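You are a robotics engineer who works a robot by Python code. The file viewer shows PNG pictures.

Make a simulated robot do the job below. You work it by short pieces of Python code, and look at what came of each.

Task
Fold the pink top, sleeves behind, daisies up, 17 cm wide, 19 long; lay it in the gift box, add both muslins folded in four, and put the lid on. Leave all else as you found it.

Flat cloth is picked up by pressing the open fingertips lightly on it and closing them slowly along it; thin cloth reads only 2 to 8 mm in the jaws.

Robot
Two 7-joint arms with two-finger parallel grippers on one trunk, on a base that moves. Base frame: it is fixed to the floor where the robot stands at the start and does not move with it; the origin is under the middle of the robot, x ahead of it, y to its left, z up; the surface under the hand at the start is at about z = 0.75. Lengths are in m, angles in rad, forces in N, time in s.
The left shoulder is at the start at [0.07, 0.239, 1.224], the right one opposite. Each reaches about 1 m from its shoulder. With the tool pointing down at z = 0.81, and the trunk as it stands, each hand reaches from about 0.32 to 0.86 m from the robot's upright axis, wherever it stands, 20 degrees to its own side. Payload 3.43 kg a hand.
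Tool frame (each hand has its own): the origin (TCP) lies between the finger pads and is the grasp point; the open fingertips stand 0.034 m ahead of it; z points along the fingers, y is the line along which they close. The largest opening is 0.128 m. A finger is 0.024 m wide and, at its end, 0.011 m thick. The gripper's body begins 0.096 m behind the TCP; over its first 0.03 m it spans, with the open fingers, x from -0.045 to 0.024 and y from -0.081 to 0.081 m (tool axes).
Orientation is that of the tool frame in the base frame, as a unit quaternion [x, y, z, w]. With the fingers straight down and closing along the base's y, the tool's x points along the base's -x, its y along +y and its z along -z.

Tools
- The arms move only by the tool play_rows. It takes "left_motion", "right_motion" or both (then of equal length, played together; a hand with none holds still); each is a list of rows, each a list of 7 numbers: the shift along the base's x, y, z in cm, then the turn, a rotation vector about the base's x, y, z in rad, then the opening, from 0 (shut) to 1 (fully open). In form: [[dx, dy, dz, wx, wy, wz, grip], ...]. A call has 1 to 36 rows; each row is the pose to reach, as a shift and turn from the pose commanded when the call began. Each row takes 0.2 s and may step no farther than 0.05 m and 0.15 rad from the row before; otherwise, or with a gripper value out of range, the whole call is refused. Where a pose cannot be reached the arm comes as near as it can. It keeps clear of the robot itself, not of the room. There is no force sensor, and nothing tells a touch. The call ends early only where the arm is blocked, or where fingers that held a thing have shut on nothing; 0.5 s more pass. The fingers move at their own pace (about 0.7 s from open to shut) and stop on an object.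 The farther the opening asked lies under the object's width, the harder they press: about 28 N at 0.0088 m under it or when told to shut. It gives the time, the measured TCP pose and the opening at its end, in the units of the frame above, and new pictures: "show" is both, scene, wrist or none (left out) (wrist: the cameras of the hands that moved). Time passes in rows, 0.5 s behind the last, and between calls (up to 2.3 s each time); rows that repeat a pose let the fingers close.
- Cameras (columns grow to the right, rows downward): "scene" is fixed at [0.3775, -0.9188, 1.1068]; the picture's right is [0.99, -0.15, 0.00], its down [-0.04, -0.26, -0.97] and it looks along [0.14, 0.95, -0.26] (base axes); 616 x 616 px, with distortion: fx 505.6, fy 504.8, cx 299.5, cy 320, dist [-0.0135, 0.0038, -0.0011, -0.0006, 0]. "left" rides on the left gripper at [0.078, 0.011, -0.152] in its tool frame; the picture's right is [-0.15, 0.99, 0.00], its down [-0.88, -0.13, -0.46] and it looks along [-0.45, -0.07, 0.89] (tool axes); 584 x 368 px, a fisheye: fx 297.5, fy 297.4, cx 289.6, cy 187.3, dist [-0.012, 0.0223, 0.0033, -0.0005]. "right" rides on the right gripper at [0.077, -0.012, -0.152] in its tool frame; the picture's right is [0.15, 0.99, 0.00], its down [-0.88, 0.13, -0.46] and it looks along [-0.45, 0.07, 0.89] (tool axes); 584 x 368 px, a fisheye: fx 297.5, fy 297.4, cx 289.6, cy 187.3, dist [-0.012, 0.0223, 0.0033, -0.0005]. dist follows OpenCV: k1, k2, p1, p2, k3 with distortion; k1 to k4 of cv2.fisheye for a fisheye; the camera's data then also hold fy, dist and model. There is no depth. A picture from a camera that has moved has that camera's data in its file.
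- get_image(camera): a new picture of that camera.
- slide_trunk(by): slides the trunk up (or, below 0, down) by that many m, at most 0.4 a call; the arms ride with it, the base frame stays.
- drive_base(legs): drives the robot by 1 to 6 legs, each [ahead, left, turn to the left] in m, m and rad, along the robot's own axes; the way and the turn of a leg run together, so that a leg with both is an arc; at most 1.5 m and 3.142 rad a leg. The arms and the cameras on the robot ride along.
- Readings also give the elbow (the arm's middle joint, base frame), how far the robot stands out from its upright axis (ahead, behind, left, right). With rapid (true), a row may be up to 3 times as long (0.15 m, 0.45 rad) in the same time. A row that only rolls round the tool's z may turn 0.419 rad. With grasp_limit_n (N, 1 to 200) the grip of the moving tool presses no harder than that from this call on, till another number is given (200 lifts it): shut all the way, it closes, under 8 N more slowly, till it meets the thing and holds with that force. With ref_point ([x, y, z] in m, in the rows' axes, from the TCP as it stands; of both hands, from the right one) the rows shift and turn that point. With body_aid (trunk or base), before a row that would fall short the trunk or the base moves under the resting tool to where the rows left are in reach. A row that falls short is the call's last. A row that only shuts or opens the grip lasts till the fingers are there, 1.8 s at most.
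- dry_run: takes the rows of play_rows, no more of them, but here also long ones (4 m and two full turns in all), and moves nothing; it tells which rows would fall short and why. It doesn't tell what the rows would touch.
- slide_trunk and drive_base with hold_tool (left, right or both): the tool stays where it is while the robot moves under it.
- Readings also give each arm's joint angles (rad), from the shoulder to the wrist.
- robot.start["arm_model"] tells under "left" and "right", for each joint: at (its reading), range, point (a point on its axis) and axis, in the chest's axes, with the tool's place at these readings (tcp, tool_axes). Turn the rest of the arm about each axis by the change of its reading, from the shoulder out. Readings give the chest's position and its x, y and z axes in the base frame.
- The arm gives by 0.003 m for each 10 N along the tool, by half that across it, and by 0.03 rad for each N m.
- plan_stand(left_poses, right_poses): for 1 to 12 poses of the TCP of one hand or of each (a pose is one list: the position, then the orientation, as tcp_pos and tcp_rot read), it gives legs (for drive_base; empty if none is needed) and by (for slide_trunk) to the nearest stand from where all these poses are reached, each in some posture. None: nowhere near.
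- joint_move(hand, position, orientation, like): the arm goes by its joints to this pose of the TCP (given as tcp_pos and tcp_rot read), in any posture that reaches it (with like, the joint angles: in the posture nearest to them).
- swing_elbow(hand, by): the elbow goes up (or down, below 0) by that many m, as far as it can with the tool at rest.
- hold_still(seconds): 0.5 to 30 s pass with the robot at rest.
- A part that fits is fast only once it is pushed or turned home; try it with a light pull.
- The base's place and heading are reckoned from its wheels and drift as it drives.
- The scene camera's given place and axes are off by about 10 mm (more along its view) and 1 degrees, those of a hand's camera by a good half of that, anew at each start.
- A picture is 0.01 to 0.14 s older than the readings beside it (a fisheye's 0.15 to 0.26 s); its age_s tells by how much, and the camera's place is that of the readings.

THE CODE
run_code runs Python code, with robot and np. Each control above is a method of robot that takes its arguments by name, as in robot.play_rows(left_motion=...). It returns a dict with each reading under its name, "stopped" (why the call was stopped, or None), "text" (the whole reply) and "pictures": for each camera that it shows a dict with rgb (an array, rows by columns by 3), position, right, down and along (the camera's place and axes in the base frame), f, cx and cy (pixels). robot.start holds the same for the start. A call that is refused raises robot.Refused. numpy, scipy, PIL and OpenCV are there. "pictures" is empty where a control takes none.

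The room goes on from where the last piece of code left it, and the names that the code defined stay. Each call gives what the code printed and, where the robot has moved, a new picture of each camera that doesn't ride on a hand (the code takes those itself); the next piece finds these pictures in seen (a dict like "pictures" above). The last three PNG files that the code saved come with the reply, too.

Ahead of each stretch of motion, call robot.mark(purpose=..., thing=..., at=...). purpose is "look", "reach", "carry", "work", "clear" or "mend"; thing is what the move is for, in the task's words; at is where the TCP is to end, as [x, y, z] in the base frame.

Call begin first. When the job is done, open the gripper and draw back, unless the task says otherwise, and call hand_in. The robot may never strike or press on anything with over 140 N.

Request:
begin()

```text
The code runs in /workdir/runs/start0.
time: 0.0
left_tcp_pos: [0.6595, 0.2935, 0.8973]
left_tcp_rot: [0.0, 1.0, 0.0, 0.0]
left_gripper_width: 0.1281
left_joint angles: [0.894, 0.543, -0.63, 1.56, 0.923, -2.016, 0.586]
left_elbow: [0.38, 0.444, 1.008]
right_tcp_pos: [0.6299, -0.2677, 0.9636]
right_tcp_rot: [0.0, 1.0, -0.001, -0.001]
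right_gripper_width: 0.1281
right_joint angles: [1.349, 0.761, -1.292, 1.709, -1.717, 1.714, -2.227]
right_elbow: [0.396, -0.512, 1.159]
trunk travel left (down, up): [-0.704, 0.236]
robot x, y, heading: [0.0013, -0.0018, 0.0]
stands out: [0.72, 0.3, 0.53, 0.59]
chest position: [0.0055, -0.0002, 1.2233]
chest axes: [[1.0, 0.0, -0.0045], [0.0, 1.0, 0.0002], [0.0045, -0.0002, 1.0]]
at 0 s; pictures: scene
```

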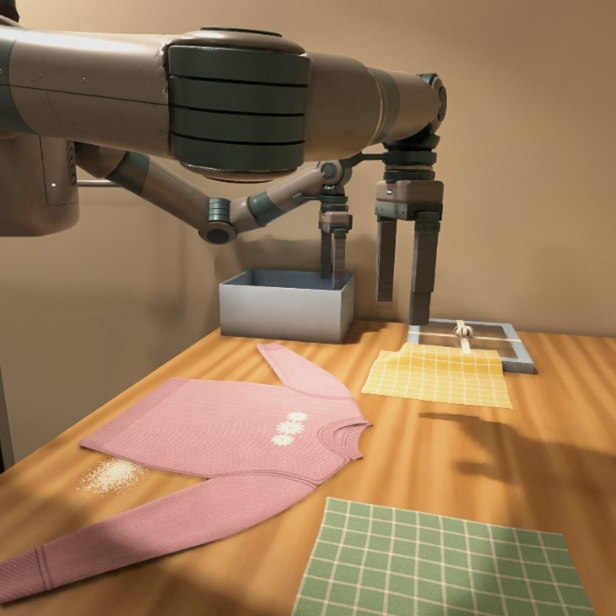

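```python
from PIL import Image
import cv2
print(robot.start.keys())
P={}
for c in ['scene','left','right']:
    r=robot.get_image(camera=c)
    p=r['pictures'][c]; P[c]=p
    print(c,{k:v for k,v in p.items() if k!='rgb'})
    im=Image.fromarray(p['rgb']); im=im.resize((im.width*2,im.height*2),Image.LANCZOS); im.save(f'{c}0.png')
print(robot.start['arm_model'])
print([m for m in dir(robot) if not m.startswith('_')])
```

```text
dict_keys(['stopped', 'text', 'time', 'left_tcp_pos', 'left_tcp_rot', 'left_gripper_width', 'left_joint angles', 'left_elbow', 'right_tcp_pos', 'right_tcp_rot', 'right_gripper_width', 'right_joint angles', 'right_elbow', 'trunk travel left (down, up)', 'robot x, y, heading', 'stands out', 'chest position', 'chest axes', 'pictures', 'arm_model'])
scene {'position': array([ 0.3775, -0.9188,  1.1068]), 'right': array([ 0.9889, -0.1485,  0.    ]), 'down': array([-0.0386, -0.2571, -0.9656]), 'along': array([ 0.1434,  0.9549, -0.26  ]), 'f': 505.6, 'cx': 299.5, 'cy': 320.0, 'fy': 504.8, 'dist': array([-0.0135,  0.0038, -0.0011, -0.0006,  0.    ]), 'model': 'radial', 'age_s': 0.087}
left {'position': array([0.5814, 0.3047, 1.0493]), 'right': array([0.146 , 0.9892, 0.0017]), 'down': array([ 0.8805, -0.1307,  0.4555]), 'along': array([ 0.4509, -0.065 , -0.8902]), 'f': 297.5, 'cx': 289.6, 'cy': 187.3, 'fy': 297.4, 'dist': array([-0.012 ,  0.0223,  0.0033, -0.0005]), 'model': 'fisheye', 'age_s': 0.236}
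right {'position': array([ 0.5521, -0.2788,  1.1156]), 'right': array([-1.467e-01,  9.891e-01,  2.000e-04]), 'down': array([0.8814, 0.1306, 0.454 ]), 'along': array([ 0.4491,  0.0668, -0.891 ]), 'f': 297.5, 'cx': 289.6, 'cy': 187.3, 'fy': 297.4, 'dist': array([-0.012 ,  0.0223,  0.0033, -0.0005]), 'model': 'fisheye', 'age_s': 0.167}
{'left': {'at': [0.89396, 0.54297, -0.62971, 1.5598, 0.92363, -2.01568, 0.58556], 'range': [[-1.15192, 2.96706], [-0.40143, 2.56563], [-2.56563, 2.56563], [0.03491, 2.51327], [-2.86234, 2.86234], [-2.00713, 2.00713], [-3.00197, 3.00197]], 'point': [[0.0645, 0.1635, 0.0006], [0.0645, 0.2397, 0.0006], [0.1506, 0.3061, -0.0679], [0.3757, 0.4445, -0.2134], [0.4779, 0.4079, -0.1839], [0.6493, 0.2938, -0.0839], [0.6498, 0.2938, -0.1389]], 'axis': [[0.0, -1.0, 0.0002], [0.6228, 0.0002, 0.7824], [-0.6699, -0.5166, 0.5333], [-0.0401, -0.6921, -0.7207], [-0.7487, 0.4984, -0.437], [-0.5521, -0.8338, -0.0051], [-0.009, -0.0002, 1.0]], 'slides': [False, False, False, False, False, False, False], 'tcp': [0.6514, 0.2939, -0.3199], 'tool_axes': [[-1.0, -0.0008, -0.009], [-0.0008, 1.0, 0.0002], [0.009, 0.0002, -1.0]]}, 'right': {'at': [1.34879, 0.76061, -1.29224, 1.70815, -1.71688, 1.71391, -2.22774], 'range': [[-1.15192, 2.96706], [-0.40143, 2.56563], [-2.56563, 2.56563], [0.03491, 2.51327], [-2.86234, 2.86234], [-2.00713, 2.00713], [-3.00197, 3.00197]], 'point': [[0.0645, -0.163, 0.0007], [0.0645, -0.2392, 0.0007], [0.1554, -0.3278, -0.0194], [0.3906, -0.5118, -0.0621], [0.4816, -0.4465, -0.0509], [0.6196, -0.2669, -0.0176], [0.62, -0.267, -0.0726]], 'axis': [[0.0, -1.0, 0.0002], [-0.2158, -0.0002, -0.9764], [0.7074, -0.6894, -0.1562], [0.0224, -0.199, 0.9797], [0.603, 0.7844, 0.1456], [-0.7922, 0.6102, -0.0066], [0.0071, -0.0016, -1.0]], 'slides': [False,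 False, False, False, False, False, False], 'tcp': [0.6213, -0.2673, -0.2536], 'tool_axes': [[-1.0, -0.0006, -0.0071], [-0.0006, 1.0, -0.0016], [0.0071, -0.0016, -1.0]]}}
['Refused', 'start']
at 0 s; pictures: scene0.png, left0.png, right0.png
```

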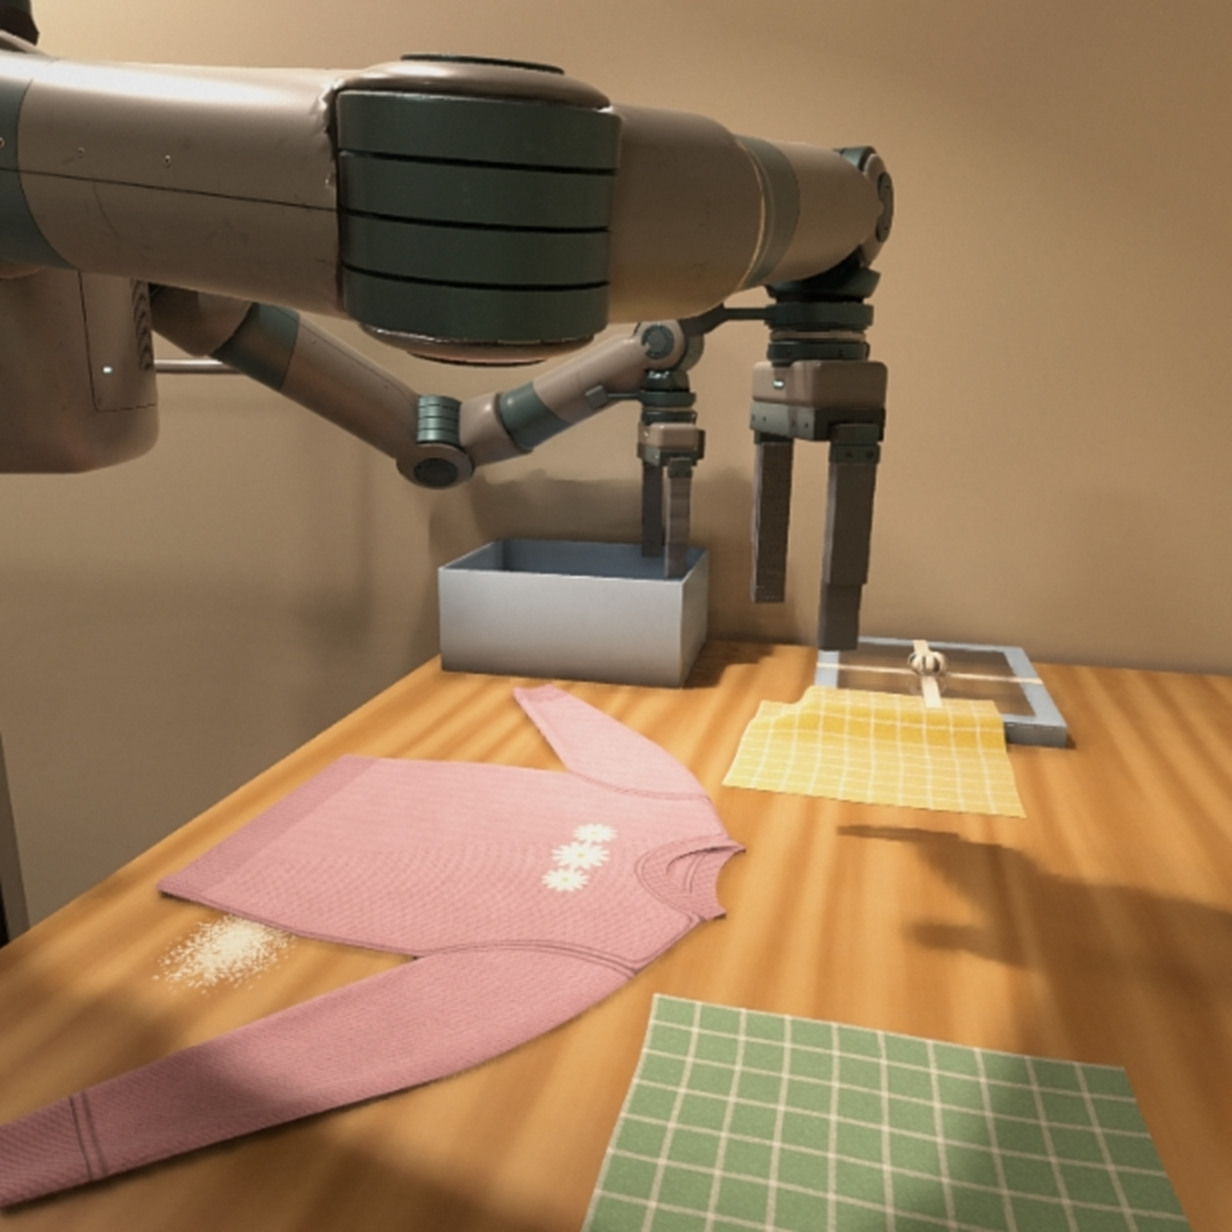

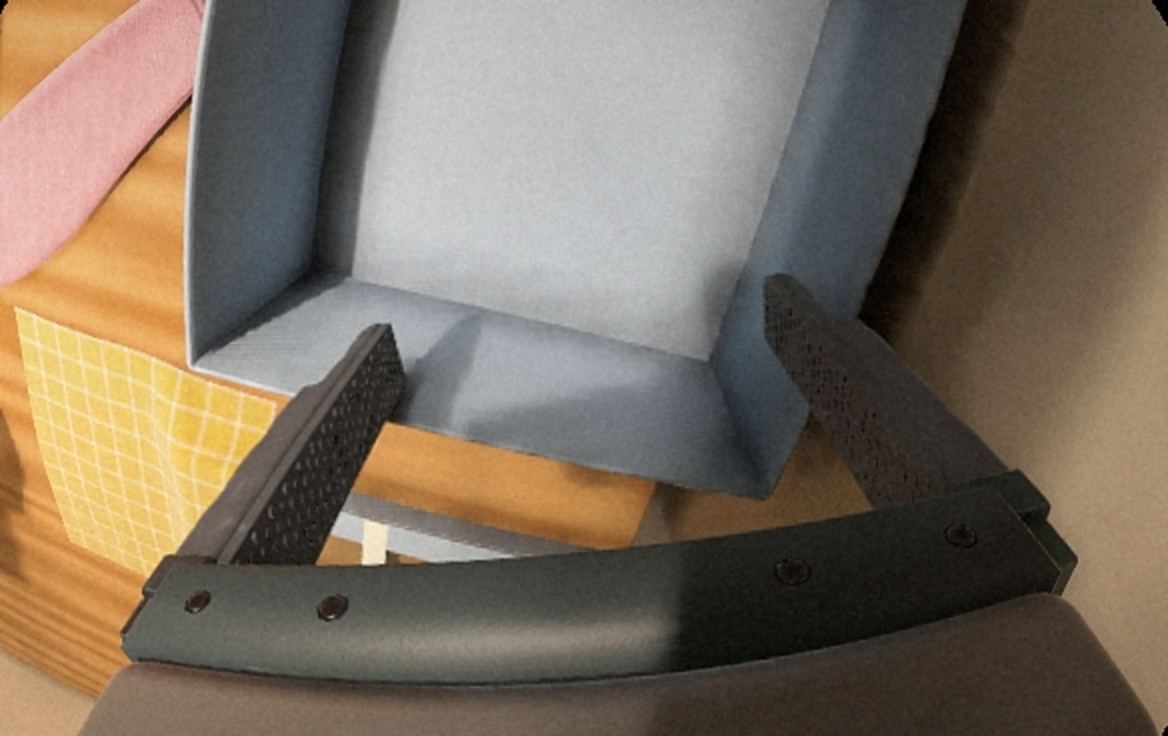

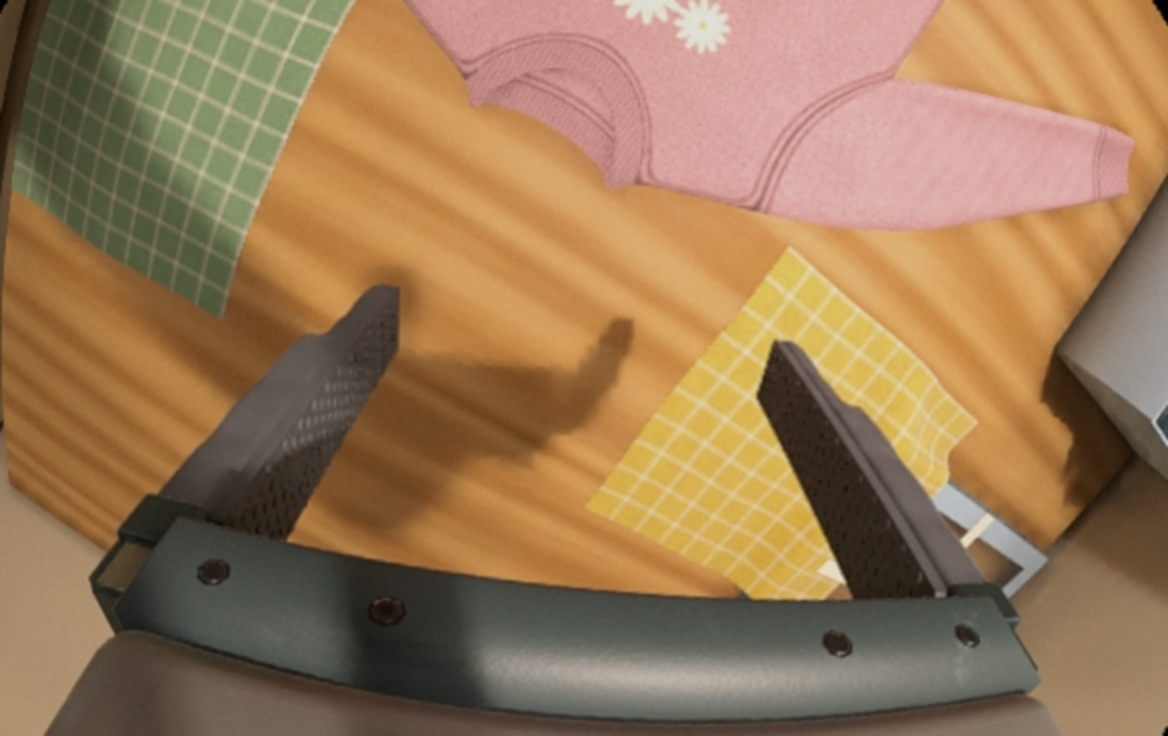

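```python
from scipy.spatial.transform import Rotation as Rot
from PIL import ImageDraw
def proj(p,X):
    X=np.asarray(X,float); sh=X.shape[:-1]; X=X.reshape(-1,3)-p['position']
    x=X@p['right']; y=X@p['down']; z=X@p['along']
    d=p['dist']
    if p['model']=='fisheye':
        r=np.hypot(x,y); th=np.arctan2(r,z)
        td=th*(1+d[0]*th**2+d[1]*th**4+d[2]*th**6+d[3]*th**8)
        s=td/np.maximum(r,1e-9); u=x*s; v=y*s
        bad=th>1.4
    else:
        bad=z<0.02
        z=np.maximum(z,0.02); a=x/z; b=y/z; r2=a*a+b*b
        k=1+d[0]*r2+d[1]*r2**2+d[4]*r2**3
        u=a*k+2*d[2]*a*b+d[3]*(r2+2*a*a); v=b*k+d[2]*(r2+2*b*b)+2*d[3]*a*b
        bad|=r2>2
    U=np.stack([u*p['f']+p['cx'],v*p['fy']+p['cy']],-1); U[bad]=-1e4
    return U.reshape(sh+(2,))
def ray(p,uv):
    uv=np.asarray(uv,float).reshape(-1,1,2)
    K=np.array([[p['f'],0,p['cx']],[0,p['fy'],p['cy']],[0,0,1]])
    if p['model']=='fisheye':
        a=(uv[:,0,0]-p['cx'])/p['f']; b=(uv[:,0,1]-p['cy'])/p['fy']; td=np.hypot(a,b); th=td.copy(); d=p['dist']
        for i in range(20): th=td/(1+d[0]*th**2+d[1]*th**4+d[2]*th**6+d[3]*th**8)
        s=np.sin(th)/np.maximum(td,1e-9)
        D=np.stack([a*s,b*s,np.cos(th)],-1)
    else:
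        n=cv2.undistortPoints(uv,K,np.array(p['dist'])).reshape(-1,2)
        D=np.c_[n,np.ones(len(n))]
    W=D@np.array([p['right'],p['down'],p['along']])
    return W/np.linalg.norm(W,axis=1,keepdims=True)
def onz(p,uv,z=0.75):
    W=ray(p,uv); t=(z-p['position'][2])/W[:,2]
    return p['position']+W*t[:,None]
def tri(ps,uvs):
    A=np.zeros((3,3)); b=np.zeros(3); Ls=[]
    for p,uv in zip(ps,uvs):
        d=ray(p,uv)[0]; M=np.eye(3)-np.outer(d,d); A+=M; b+=M@p['position']; Ls.append((M,p['position']))
    X=np.linalg.solve(A,b)
    return X,[round(float(np.linalg.norm(M@(X-o))),4) for M,o in Ls]
def ortho(p,xr=(0.15,1.15),yr=(-0.75,0.55),z=0.75,res=0.001,name=None,grid=0.05,pts=None):
    # image: up = +x, left = +y
    xs=np.arange(xr[1],xr[0],-res); ys=np.arange(yr[1],yr[0],-res)
    X,Y=np.meshgrid(xs,ys,indexing='ij')
    U=proj(p,np.stack([X,Y,np.full_like(X,z)],-1)).astype(np.float32)
    im=cv2.remap(p['rgb'],U[...,0],U[...,1],cv2.INTER_CUBIC)
    if name:
        I=Image.fromarray(im); D=ImageDraw.Draw(I,'RGBA')
        if grid:
            for x in np.arange(np.ceil(xr[0]/grid)*grid,xr[1],grid):
                r=(xr[1]-x)/res; D.line([(0,r),(I.width,r)],fill=(0,0,255,60)); D.text((2,r),f'{x:.2f}',fill=(0,0,255,255))
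            for y in np.arange(np.ceil(yr[0]/grid)*grid,yr[1],grid):
                c=(yr[1]-y)/res; D.line([(c,0),(c,I.height)],fill=(0,0,255,60)); D.text((c+2,2),f'{y:.2f}',fill=(0,0,255,255))
        if pts is not None:
            for q in pts:
                c=(yr[1]-q[1])/res; r=(xr[1]-q[0])/res; D.ellipse([c-3,r-3,c+3,r+3],outline=(255,0,0,255))
        I.save(name)
    return im
def save(p,name,s=2,box=None):
    im=Image.fromarray(p['rgb'])
    if box: im=im.crop(box)
    im.resize((int(im.width*s),int(im.height*s)),Image.LANCZOS).save(name)
for c in P: ortho(P[c],name=f'o_{c}.png')
```

```text
at 0 s; pictures: o_scene.png, o_left.png, o_right.png
```

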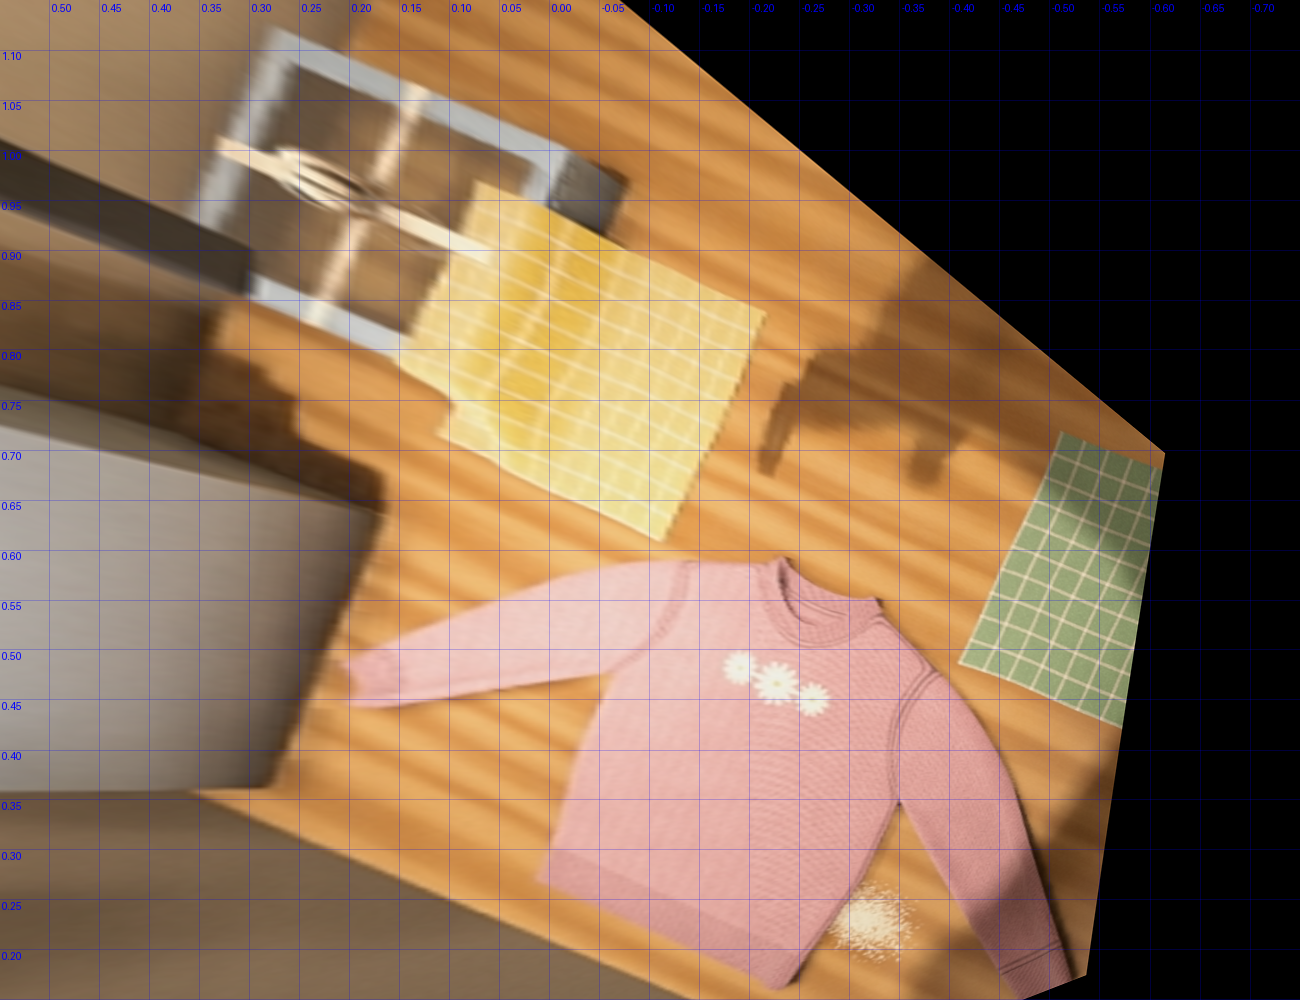

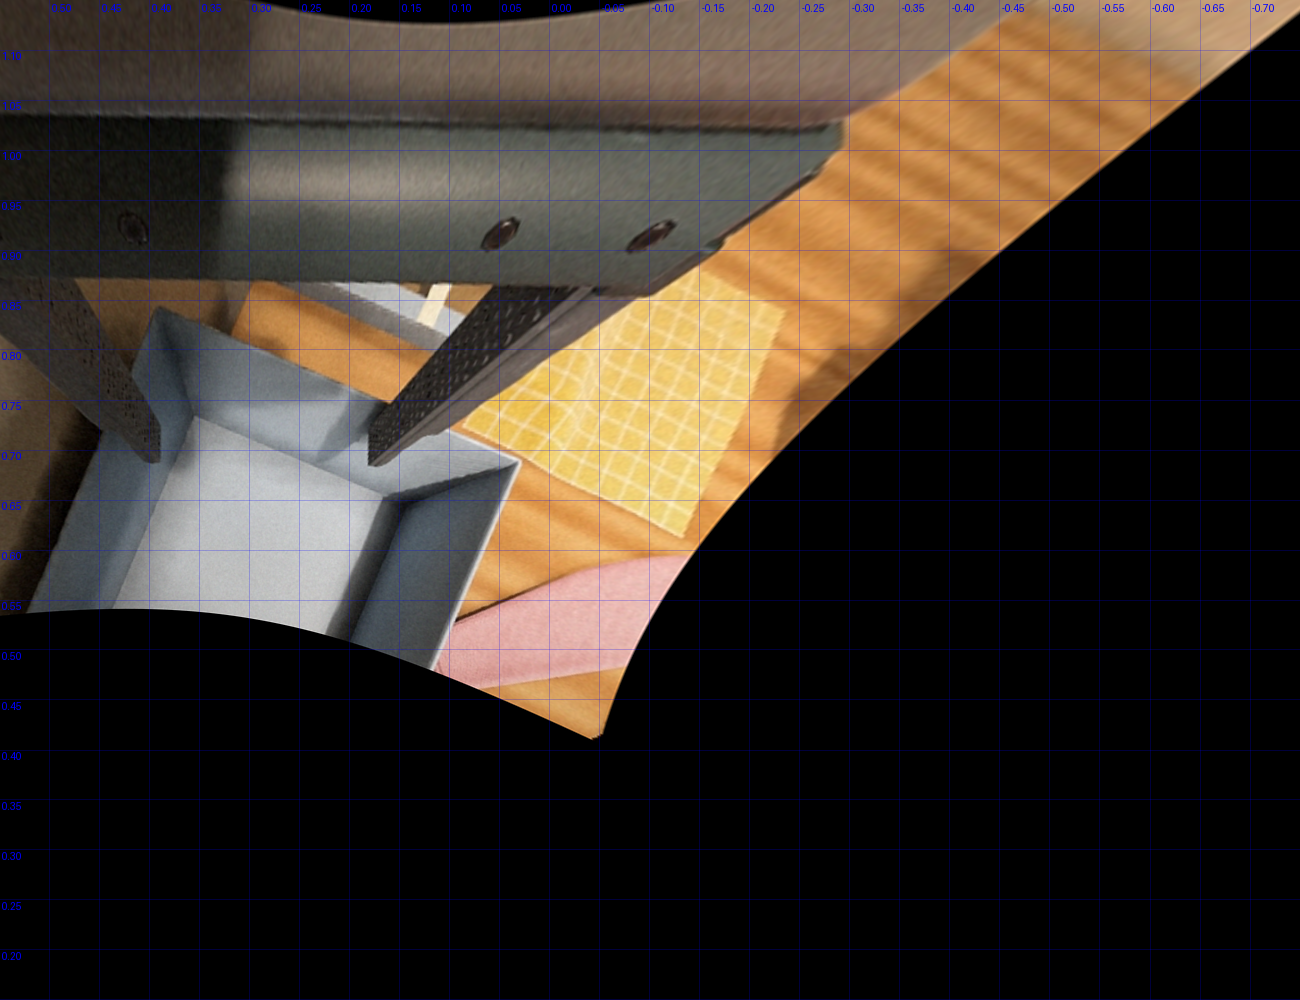

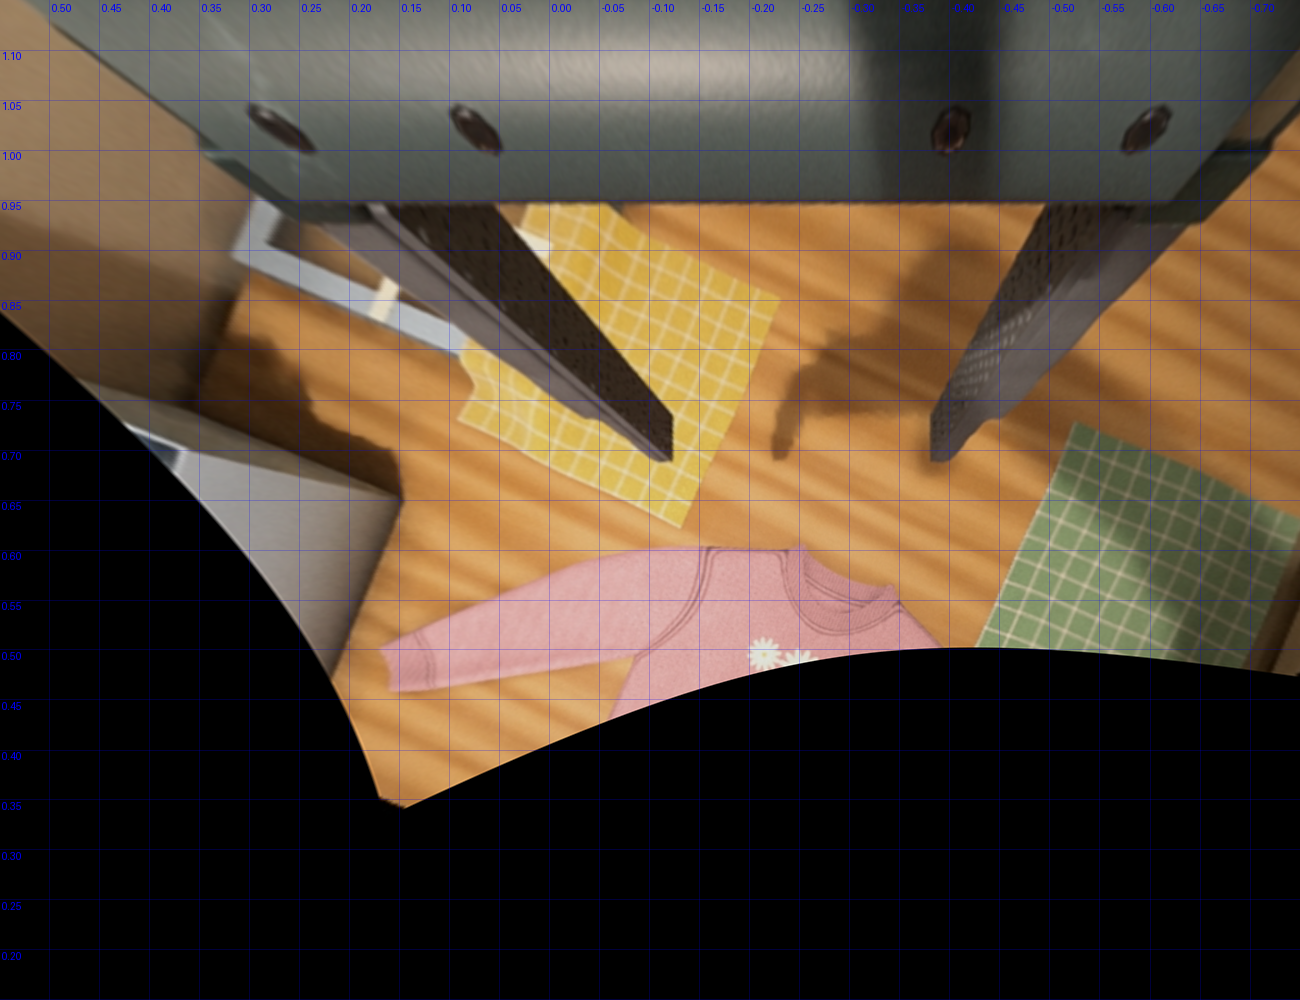

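```python
save(P['scene'],'z1.png',s=4,box=(40,360,390,560))
save(P['scene'],'z2.png',s=4,box=(200,250,560,420))
save(P['right'],'z3.png',s=4,box=(190,0,500,160))
```

```text
at 0 s; pictures: z1.png, z2.png, z3.png
```

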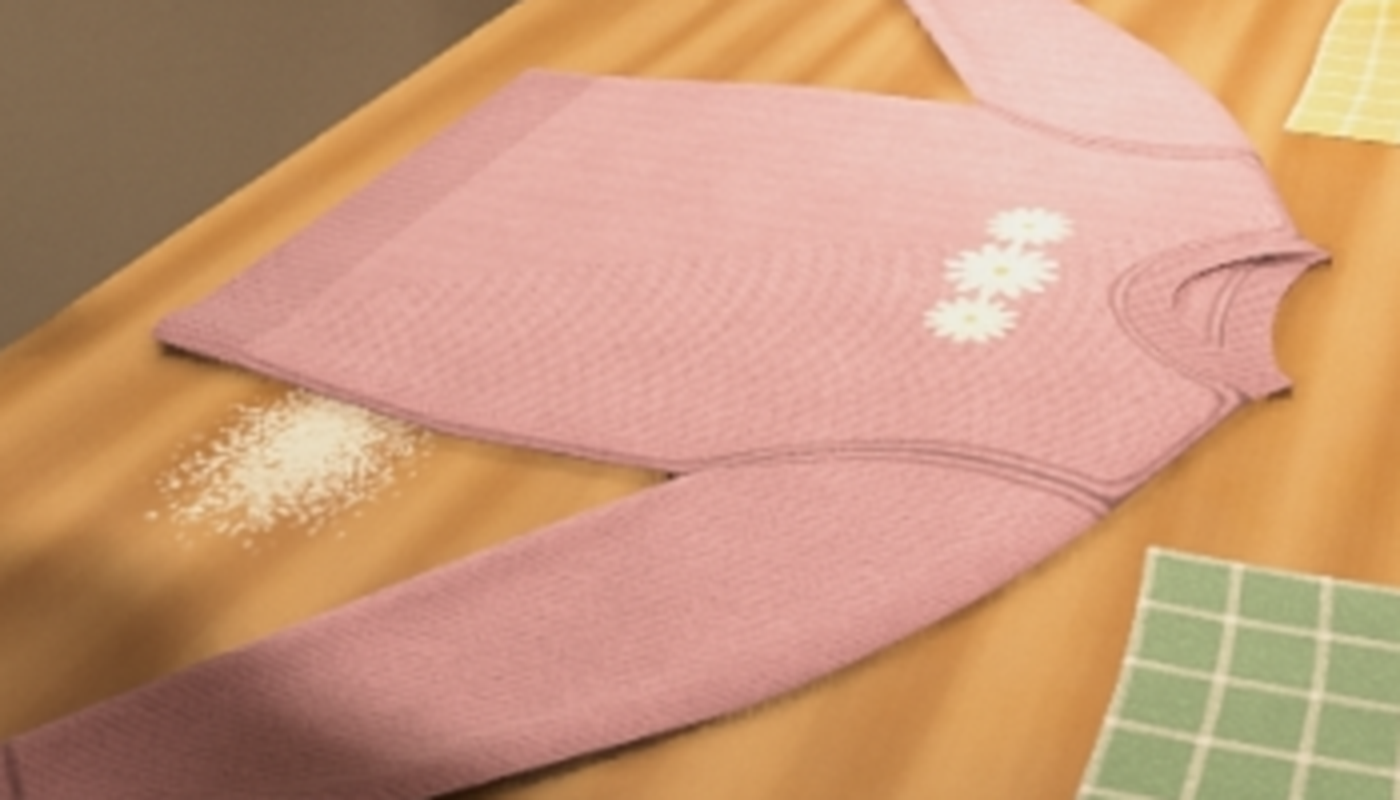

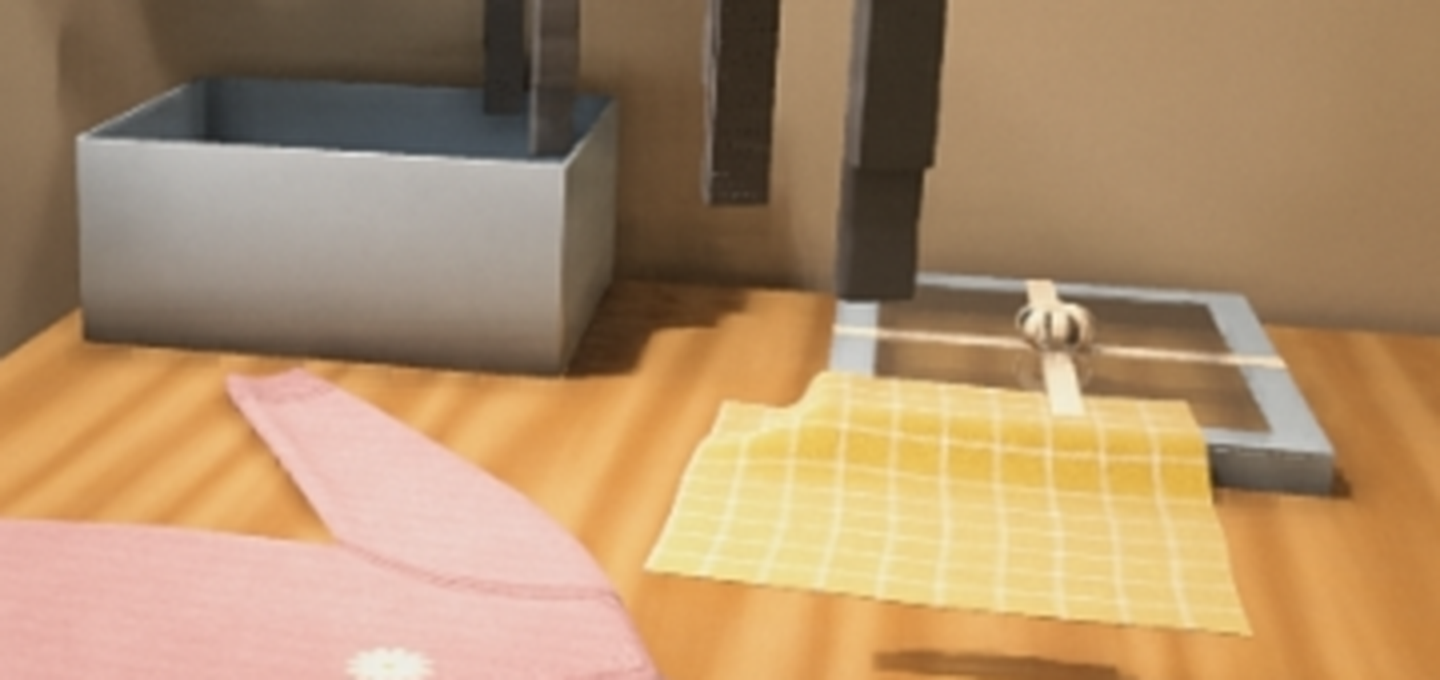

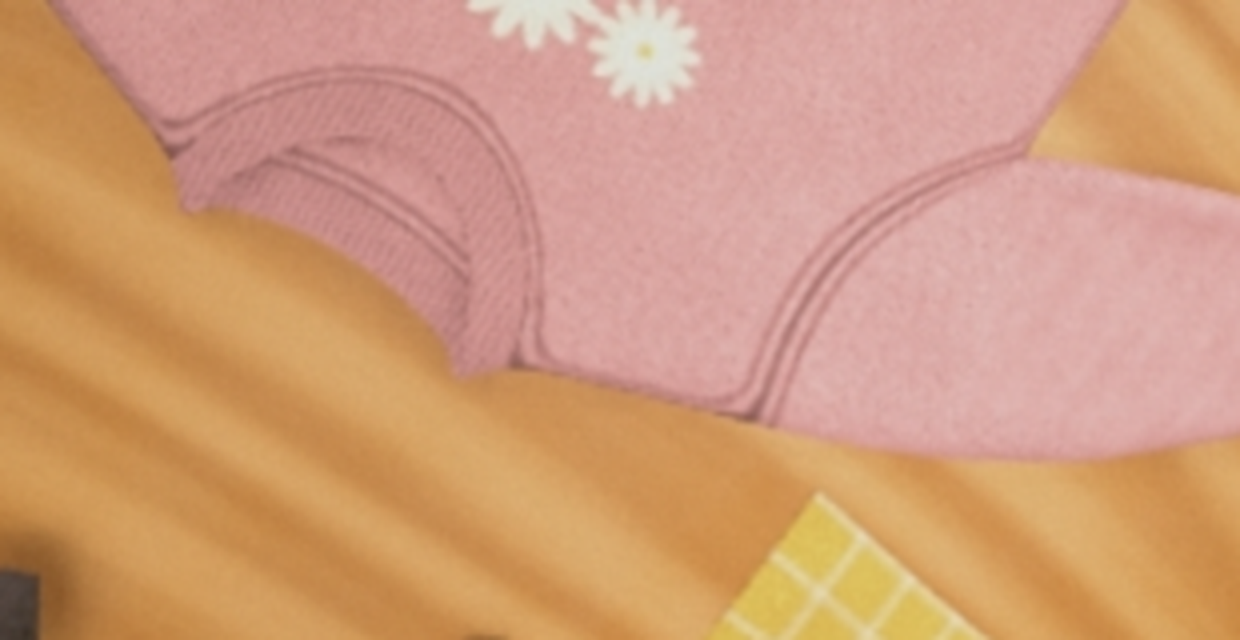

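```python
def px(X,Y,s=2,o=(0,0)): return ((X+0.5)/s-0.5+o[0],(Y+0.5)/s-0.5+o[1])
S,L,R_=P['scene'],P['left'],P['right']
obs={
'yA':{'scene':px(645,570,4,(200,250)),'right':px(818,492,4,(190,0)),'left':px(16,307)},
'yB':{'scene':px(1251,635,4,(200,250)),'right':px(587,507),'left':px(71,541)},
'yC':{'scene':px(722,401,4,(200,250)),'right':px(977,422),'left':px(277,403)},
'gA':{'scene':px(1148,547,4,(40,360))},
'gB':{'scene':px(1124,1067),'right':px(222,319)},
'boxb':{'scene':px(563,375,4,(200,250)),'right':px(1059,349)},
'boxt':{'scene':px(566,161,4,(200,250)),'left':px(191,367),'right':px(1155,423)},
'boxt2':{'scene':px(617,97,4,(200,250)),'left':px(768,498)},
'daisy':{'scene':px(1030,225,4,(40,360)),'right':px(646,51,4,(190,0))},
'col1':{'scene':px(1331,260,4,(40,360)),'right':px(461,379,4,(190,0))},
'col2':{'scene':px(1292,390,4,(40,360)),'right':px(187,211,4,(190,0))},
'armpit':{'scene':px(978,104,4,(40,360)),'right':px(1027,156,4,(190,0))},
}
for k,o in obs.items():
    if len(o)>1:
        X,e=tri([P[c] for c in o],[o[c] for c in o]); print(k,X.round(4),e)
        if 'left' in o and 'right' in o:
            X,e=tri([L,R_],[o['left'],o['right']]); print('   LR',X.round(4),e)
save(L,'z1.png',s=4,box=(130,110,450,290)); save(R_,'z2.png',s=4,box=(130,110,450,290))
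```

```text
yA [ 0.6133 -0.1272  0.7537] [0.0087, 0.009, 0.0018]
   LR [ 0.6177 -0.13    0.7504] [0.0043, 0.0043]
yB [ 0.8372 -0.2266  0.7562] [0.0058, 0.0079, 0.0028]
   LR [ 0.8419 -0.2296  0.7545] [0.0047, 0.0047]
yC [0.7197 0.0921 0.7553] [0.0116, 0.0101, 0.0023]
   LR [0.7269 0.0894 0.7517] [0.003, 0.003]
gB [ 0.7203 -0.5161  0.7566] [0.0052, 0.0052]
boxb [0.6406 0.1492 0.7564] [0.0086, 0.0086]
boxt [0.6415 0.1491 0.8791] [0.0106, 0.0014, 0.0095]
   LR [0.6472 0.1457 0.8764] [0.0031, 0.0031]
boxt2 [0.7174 0.3534 0.8838] [0.0065, 0.0065]
daisy [ 0.4885 -0.2127  0.7587] [0.0088, 0.0088]
col1 [ 0.5977 -0.2502  0.757 ] [0.0085, 0.0085]
col2 [ 0.5578 -0.3382  0.7558] [0.008, 0.008]
armpit [ 0.4852 -0.0823  0.7548] [0.0102, 0.0102]
at 0 s; pictures: z1.png, z2.png
```

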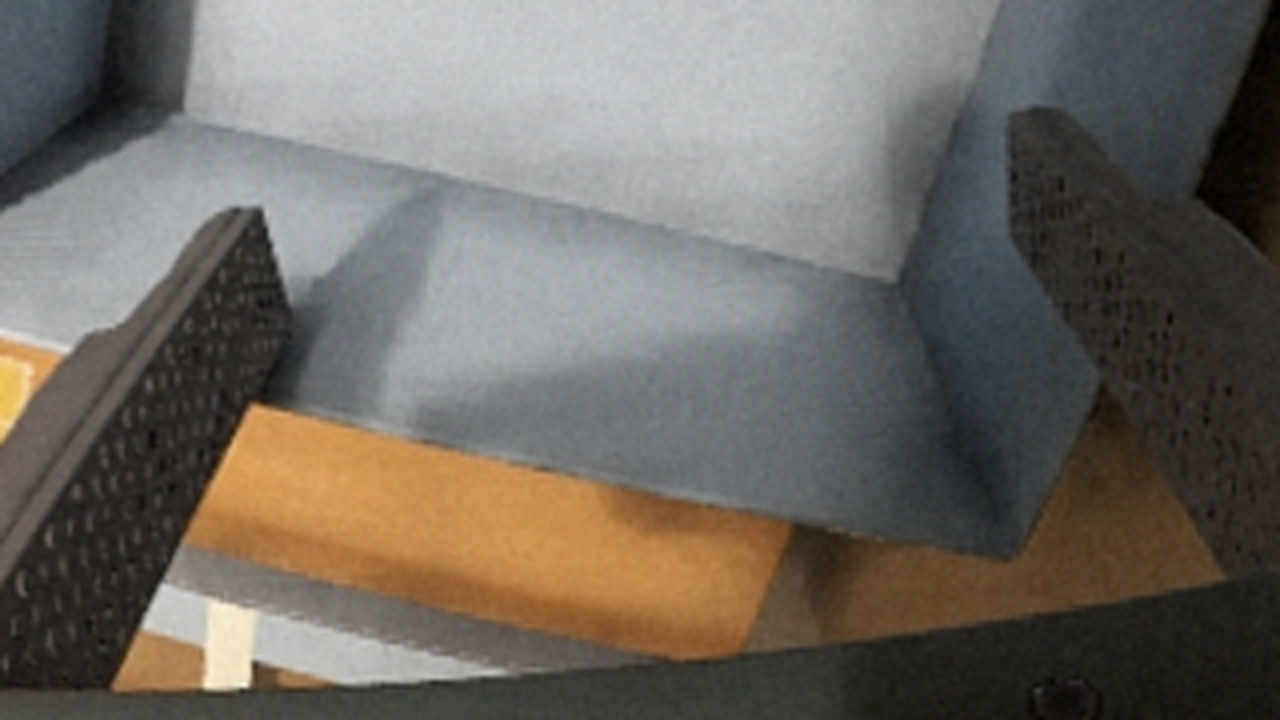

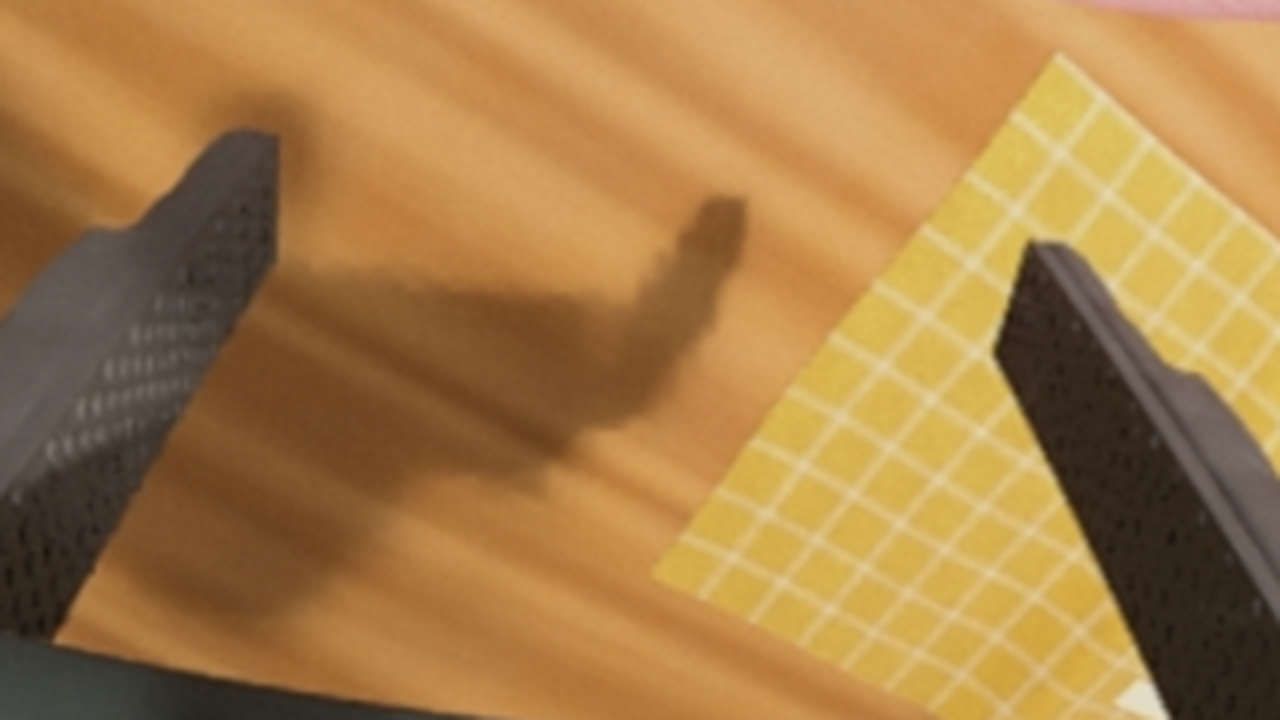

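```python
from scipy.optimize import least_squares
st0=robot.start
def toolT(st,h): return np.array(st[h+'_tcp_pos'],float),Rot.from_quat(st[h+'_tcp_rot']).as_matrix()
def corr(p,d):
    # d: shift(3), rotvec(3) in camera axes
    q=dict(p); A=np.array([p['right'],p['down'],p['along']]).T
    u,_,vt=np.linalg.svd(A); A=u@vt
    q['position']=p['position']+A@d[:3]; A2=A@Rot.from_rotvec(d[3:]).as_matrix()
    q['right'],q['down'],q['along']=A2.T
    return q
o4=(130,110)
fing={'left':[((0.012,-0.064,0.034),px(262,207,4,o4)),((-0.012,-0.064,0.034),px(296,320,4,o4)),((0.012,0.064,0.034),px(1008,115,4,o4)),((-0.012,0.064,0.034),px(1010,238,4,o4))],
'right':[((0.012,-0.064,0.034),px(280,135,4,o4)),((-0.012,-0.064,0.034),px(277,260,4,o4)),((0.012,0.064,0.034),px(1030,241,4,o4)),((-0.012,0.064,0.034),px(994,353,4,o4))]}
known=[]
for h in fing:
    t,Rm=toolT(st0,h)
    for X,uv in fing[h]:
        known.append((h,t+Rm@np.array(X),uv)); print(h,proj(P[h],t+Rm@np.array(X)).round(1),np.round(uv,1))
t,Rm=toolT(st0,'right'); o5=(200,250)
for X,uv in [((0.012,0.064,0.034),px(711,205,4,o5)),((-0.012,0.064,0.034),px(770,204,4,o5)),((0.012,-0.075,0.034),px(843,299,4,o5)),((-0.012,-0.075,0.034),px(915,298,4,o5))]:
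    known.append(('scene',t+Rm@np.array(X),uv)); print('scene',proj(S,t+Rm@np.array(X)).round(1),np.round(uv,1))
keys=[k for k in obs if len(obs[k])>1]
X0=np.array([tri([P[c] for c in obs[k]],[obs[k][c] for c in obs[k]])[0] for k in keys])
cams=['scene','left','right']
flat={'yA':0.001,'yB':0.001,'gB':0.001,'boxb':0.0,'yC':0.001}
def res(x):
    C={c:corr(P[c],x[6*i:6*i+6]) for i,c in enumerate(cams)}; zt=x[18]; X=x[19:].reshape(-1,3); r=[]
    for c,Xk,uv in known: r+=list((proj(C[c],Xk)-uv)/1.0)
    for k,Xk in zip(keys,X):
        for c,uv in obs[k].items(): r+=list((proj(C[c],Xk)-uv)/0.6)
        if k in flat: r.append((Xk[2]-zt-flat[k])/0.001)
    r+=list((X[keys.index('boxb')]-X[keys.index('boxt')])[:2]/0.001)
    r.append((X[keys.index('boxt2')]-X[keys.index('boxt')])[2]/0.001)
    r+=list(x[0:6]/np.array([.008,.008,.015,.012,.012,.012]))
    r+=list(x[6:12]/np.array([.004,.004,.006,.007,.007,.007])); r+=list(x[12:18]/np.array([.004,.004,.006,.007,.007,.007]))
    return np.array(r)
sol=least_squares(res,np.r_[np.zeros(18),0.75,X0.ravel()])
x=sol.x; print(x[:18].reshape(3,6).round(4),'zt',x[18],'cost',sol.cost)
cov=np.linalg.inv(sol.jac.T@sol.jac); print('sd zt',cov[18,18]**.5)
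for k,Xk in zip(keys,x[19:].reshape(-1,3)): print(k,Xk.round(4))
CAL={c:x[6*i:6*i+6].copy() for i,c in enumerate(cams)}
```

```text
left [196.5 163.4] [195.1 161.4]
left [205.3 193.4] [203.6 189.6]
left [381.  137.7] [381.6 138.4]
left [381.8 169.9] [382.1 169.1]
right [197.3 137.7] [199.6 143.4]
right [196.6 170. ] [198.9 174.6]
right [382.  163.3] [387.1 169.9]
right [373.2 193.3] [378.1 197.9]
scene [386.5 305.5] [377.4 300.9]
scene [401.8 305. ] [392.1 300.6]
scene [421.3 330.8] [410.4 324.4]
scene [439.5 330. ] [428.4 324.1]
[[ 0.006   0.0099 -0.0004  0.0017  0.0111 -0.0074]
 [ 0.0008  0.0014  0.0018  0.0024 -0.0011 -0.0126]
 [-0.0026 -0.0041  0.0017 -0.0015 -0.0004 -0.0003]] zt 0.7491196118855554 cost 16.493383141306072
sd zt 0.0013056287517117142
yA [ 0.6197 -0.1339  0.7498]
yB [ 0.8472 -0.2323  0.7501]
yC [0.7279 0.0885 0.7494]
gB [ 0.726  -0.5246  0.7502]
boxb [0.6485 0.1452 0.75  ]
boxt [0.6482 0.1445 0.8735]
boxt2 [0.7346 0.3577 0.8732]
daisy [ 0.4949 -0.2178  0.7534]
col1 [ 0.6045 -0.2549  0.7493]
col2 [ 0.5637 -0.3439  0.7491]
armpit [ 0.4926 -0.0884  0.7504]
at 0 s; pictures: none, as the robot has not moved
```

```python
TH=np.radians(-22.3)
def setTH(t):
    global TH,RT
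    TH=t; RT=Rot.from_euler('z',TH).as_matrix()
setTH(TH)
def B(q): return np.asarray(q,float)@RT.T     # table -> base
def T(q): return np.asarray(q,float)@RT       # base -> table
def cal(p,c): return corr(p,CAL[c])
def orthoT(p,ur=(0.1,1.1),vr=(-0.6,0.75),z=0.752,res=0.001,name=None,grid=0.05,pts=None):
    q=dict(p)
    for k in ['position','right','down','along']: q[k]=T(p[k])
    return ortho(q,ur,vr,z,res,name,grid,pts)
def onT(p,uv,z=0.752): return T(onz(p,uv,z))
Sc=cal(S,'scene'); Rc=cal(R_,'right'); Lc=cal(L,'left')
orthoT(Sc,name='o_scene.png'); orthoT(Rc,name='o_right.png',vr=(-0.8,0.75),ur=(0.3,1.4))
for n,uv,z in [('box nr bottom',px(84,340,4,o5),.75),('box fr bottom',px(563,375,4,o5),.75),('box top nr',px(79,135,4,o5),.8735),('box top nl',px(198,77,4,o5),.8735),('box top fr',px(566,161,4,o5),.8735),('box top fl',px(617,97,4,o5),.8735),
 ('lid fr bottom',px(1333,495,4,o5),.75),('lid fr top',px(1333,450,4,o5),.772),('lid fl top',px(1243,294,4,o5),.772),('bow top',px(1055,300,4,o5),.80)]:
    print(n,onT(Sc,uv,z).round(3))
print(T(st0['left_tcp_pos']),T(st0['right_tcp_pos']),T(st0['left_elbow']))
```

```text
box nr bottom [[0.259 0.375 0.75 ]]
box fr bottom [[0.547 0.381 0.75 ]]
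box top nr [[0.259 0.38  0.874]]
box top nl [[0.257 0.599 0.874]]
box top fr [[0.544 0.383 0.874]]
box top fl [[0.545 0.601 0.874]]
lid fr bottom [[0.938 0.286 0.75 ]]
lid fr top [[0.936 0.289 0.772]]
lid fl top [[0.94  0.586 0.772]]
bow top [[0.815 0.433 0.8  ]]
[0.49880543 0.52180039 0.8973    ] [ 0.68437002 -0.00865921  0.9636    ] [0.18310116 0.55498646 1.008     ]
at 0 s; pictures: o_scene.png, o_right.png
```

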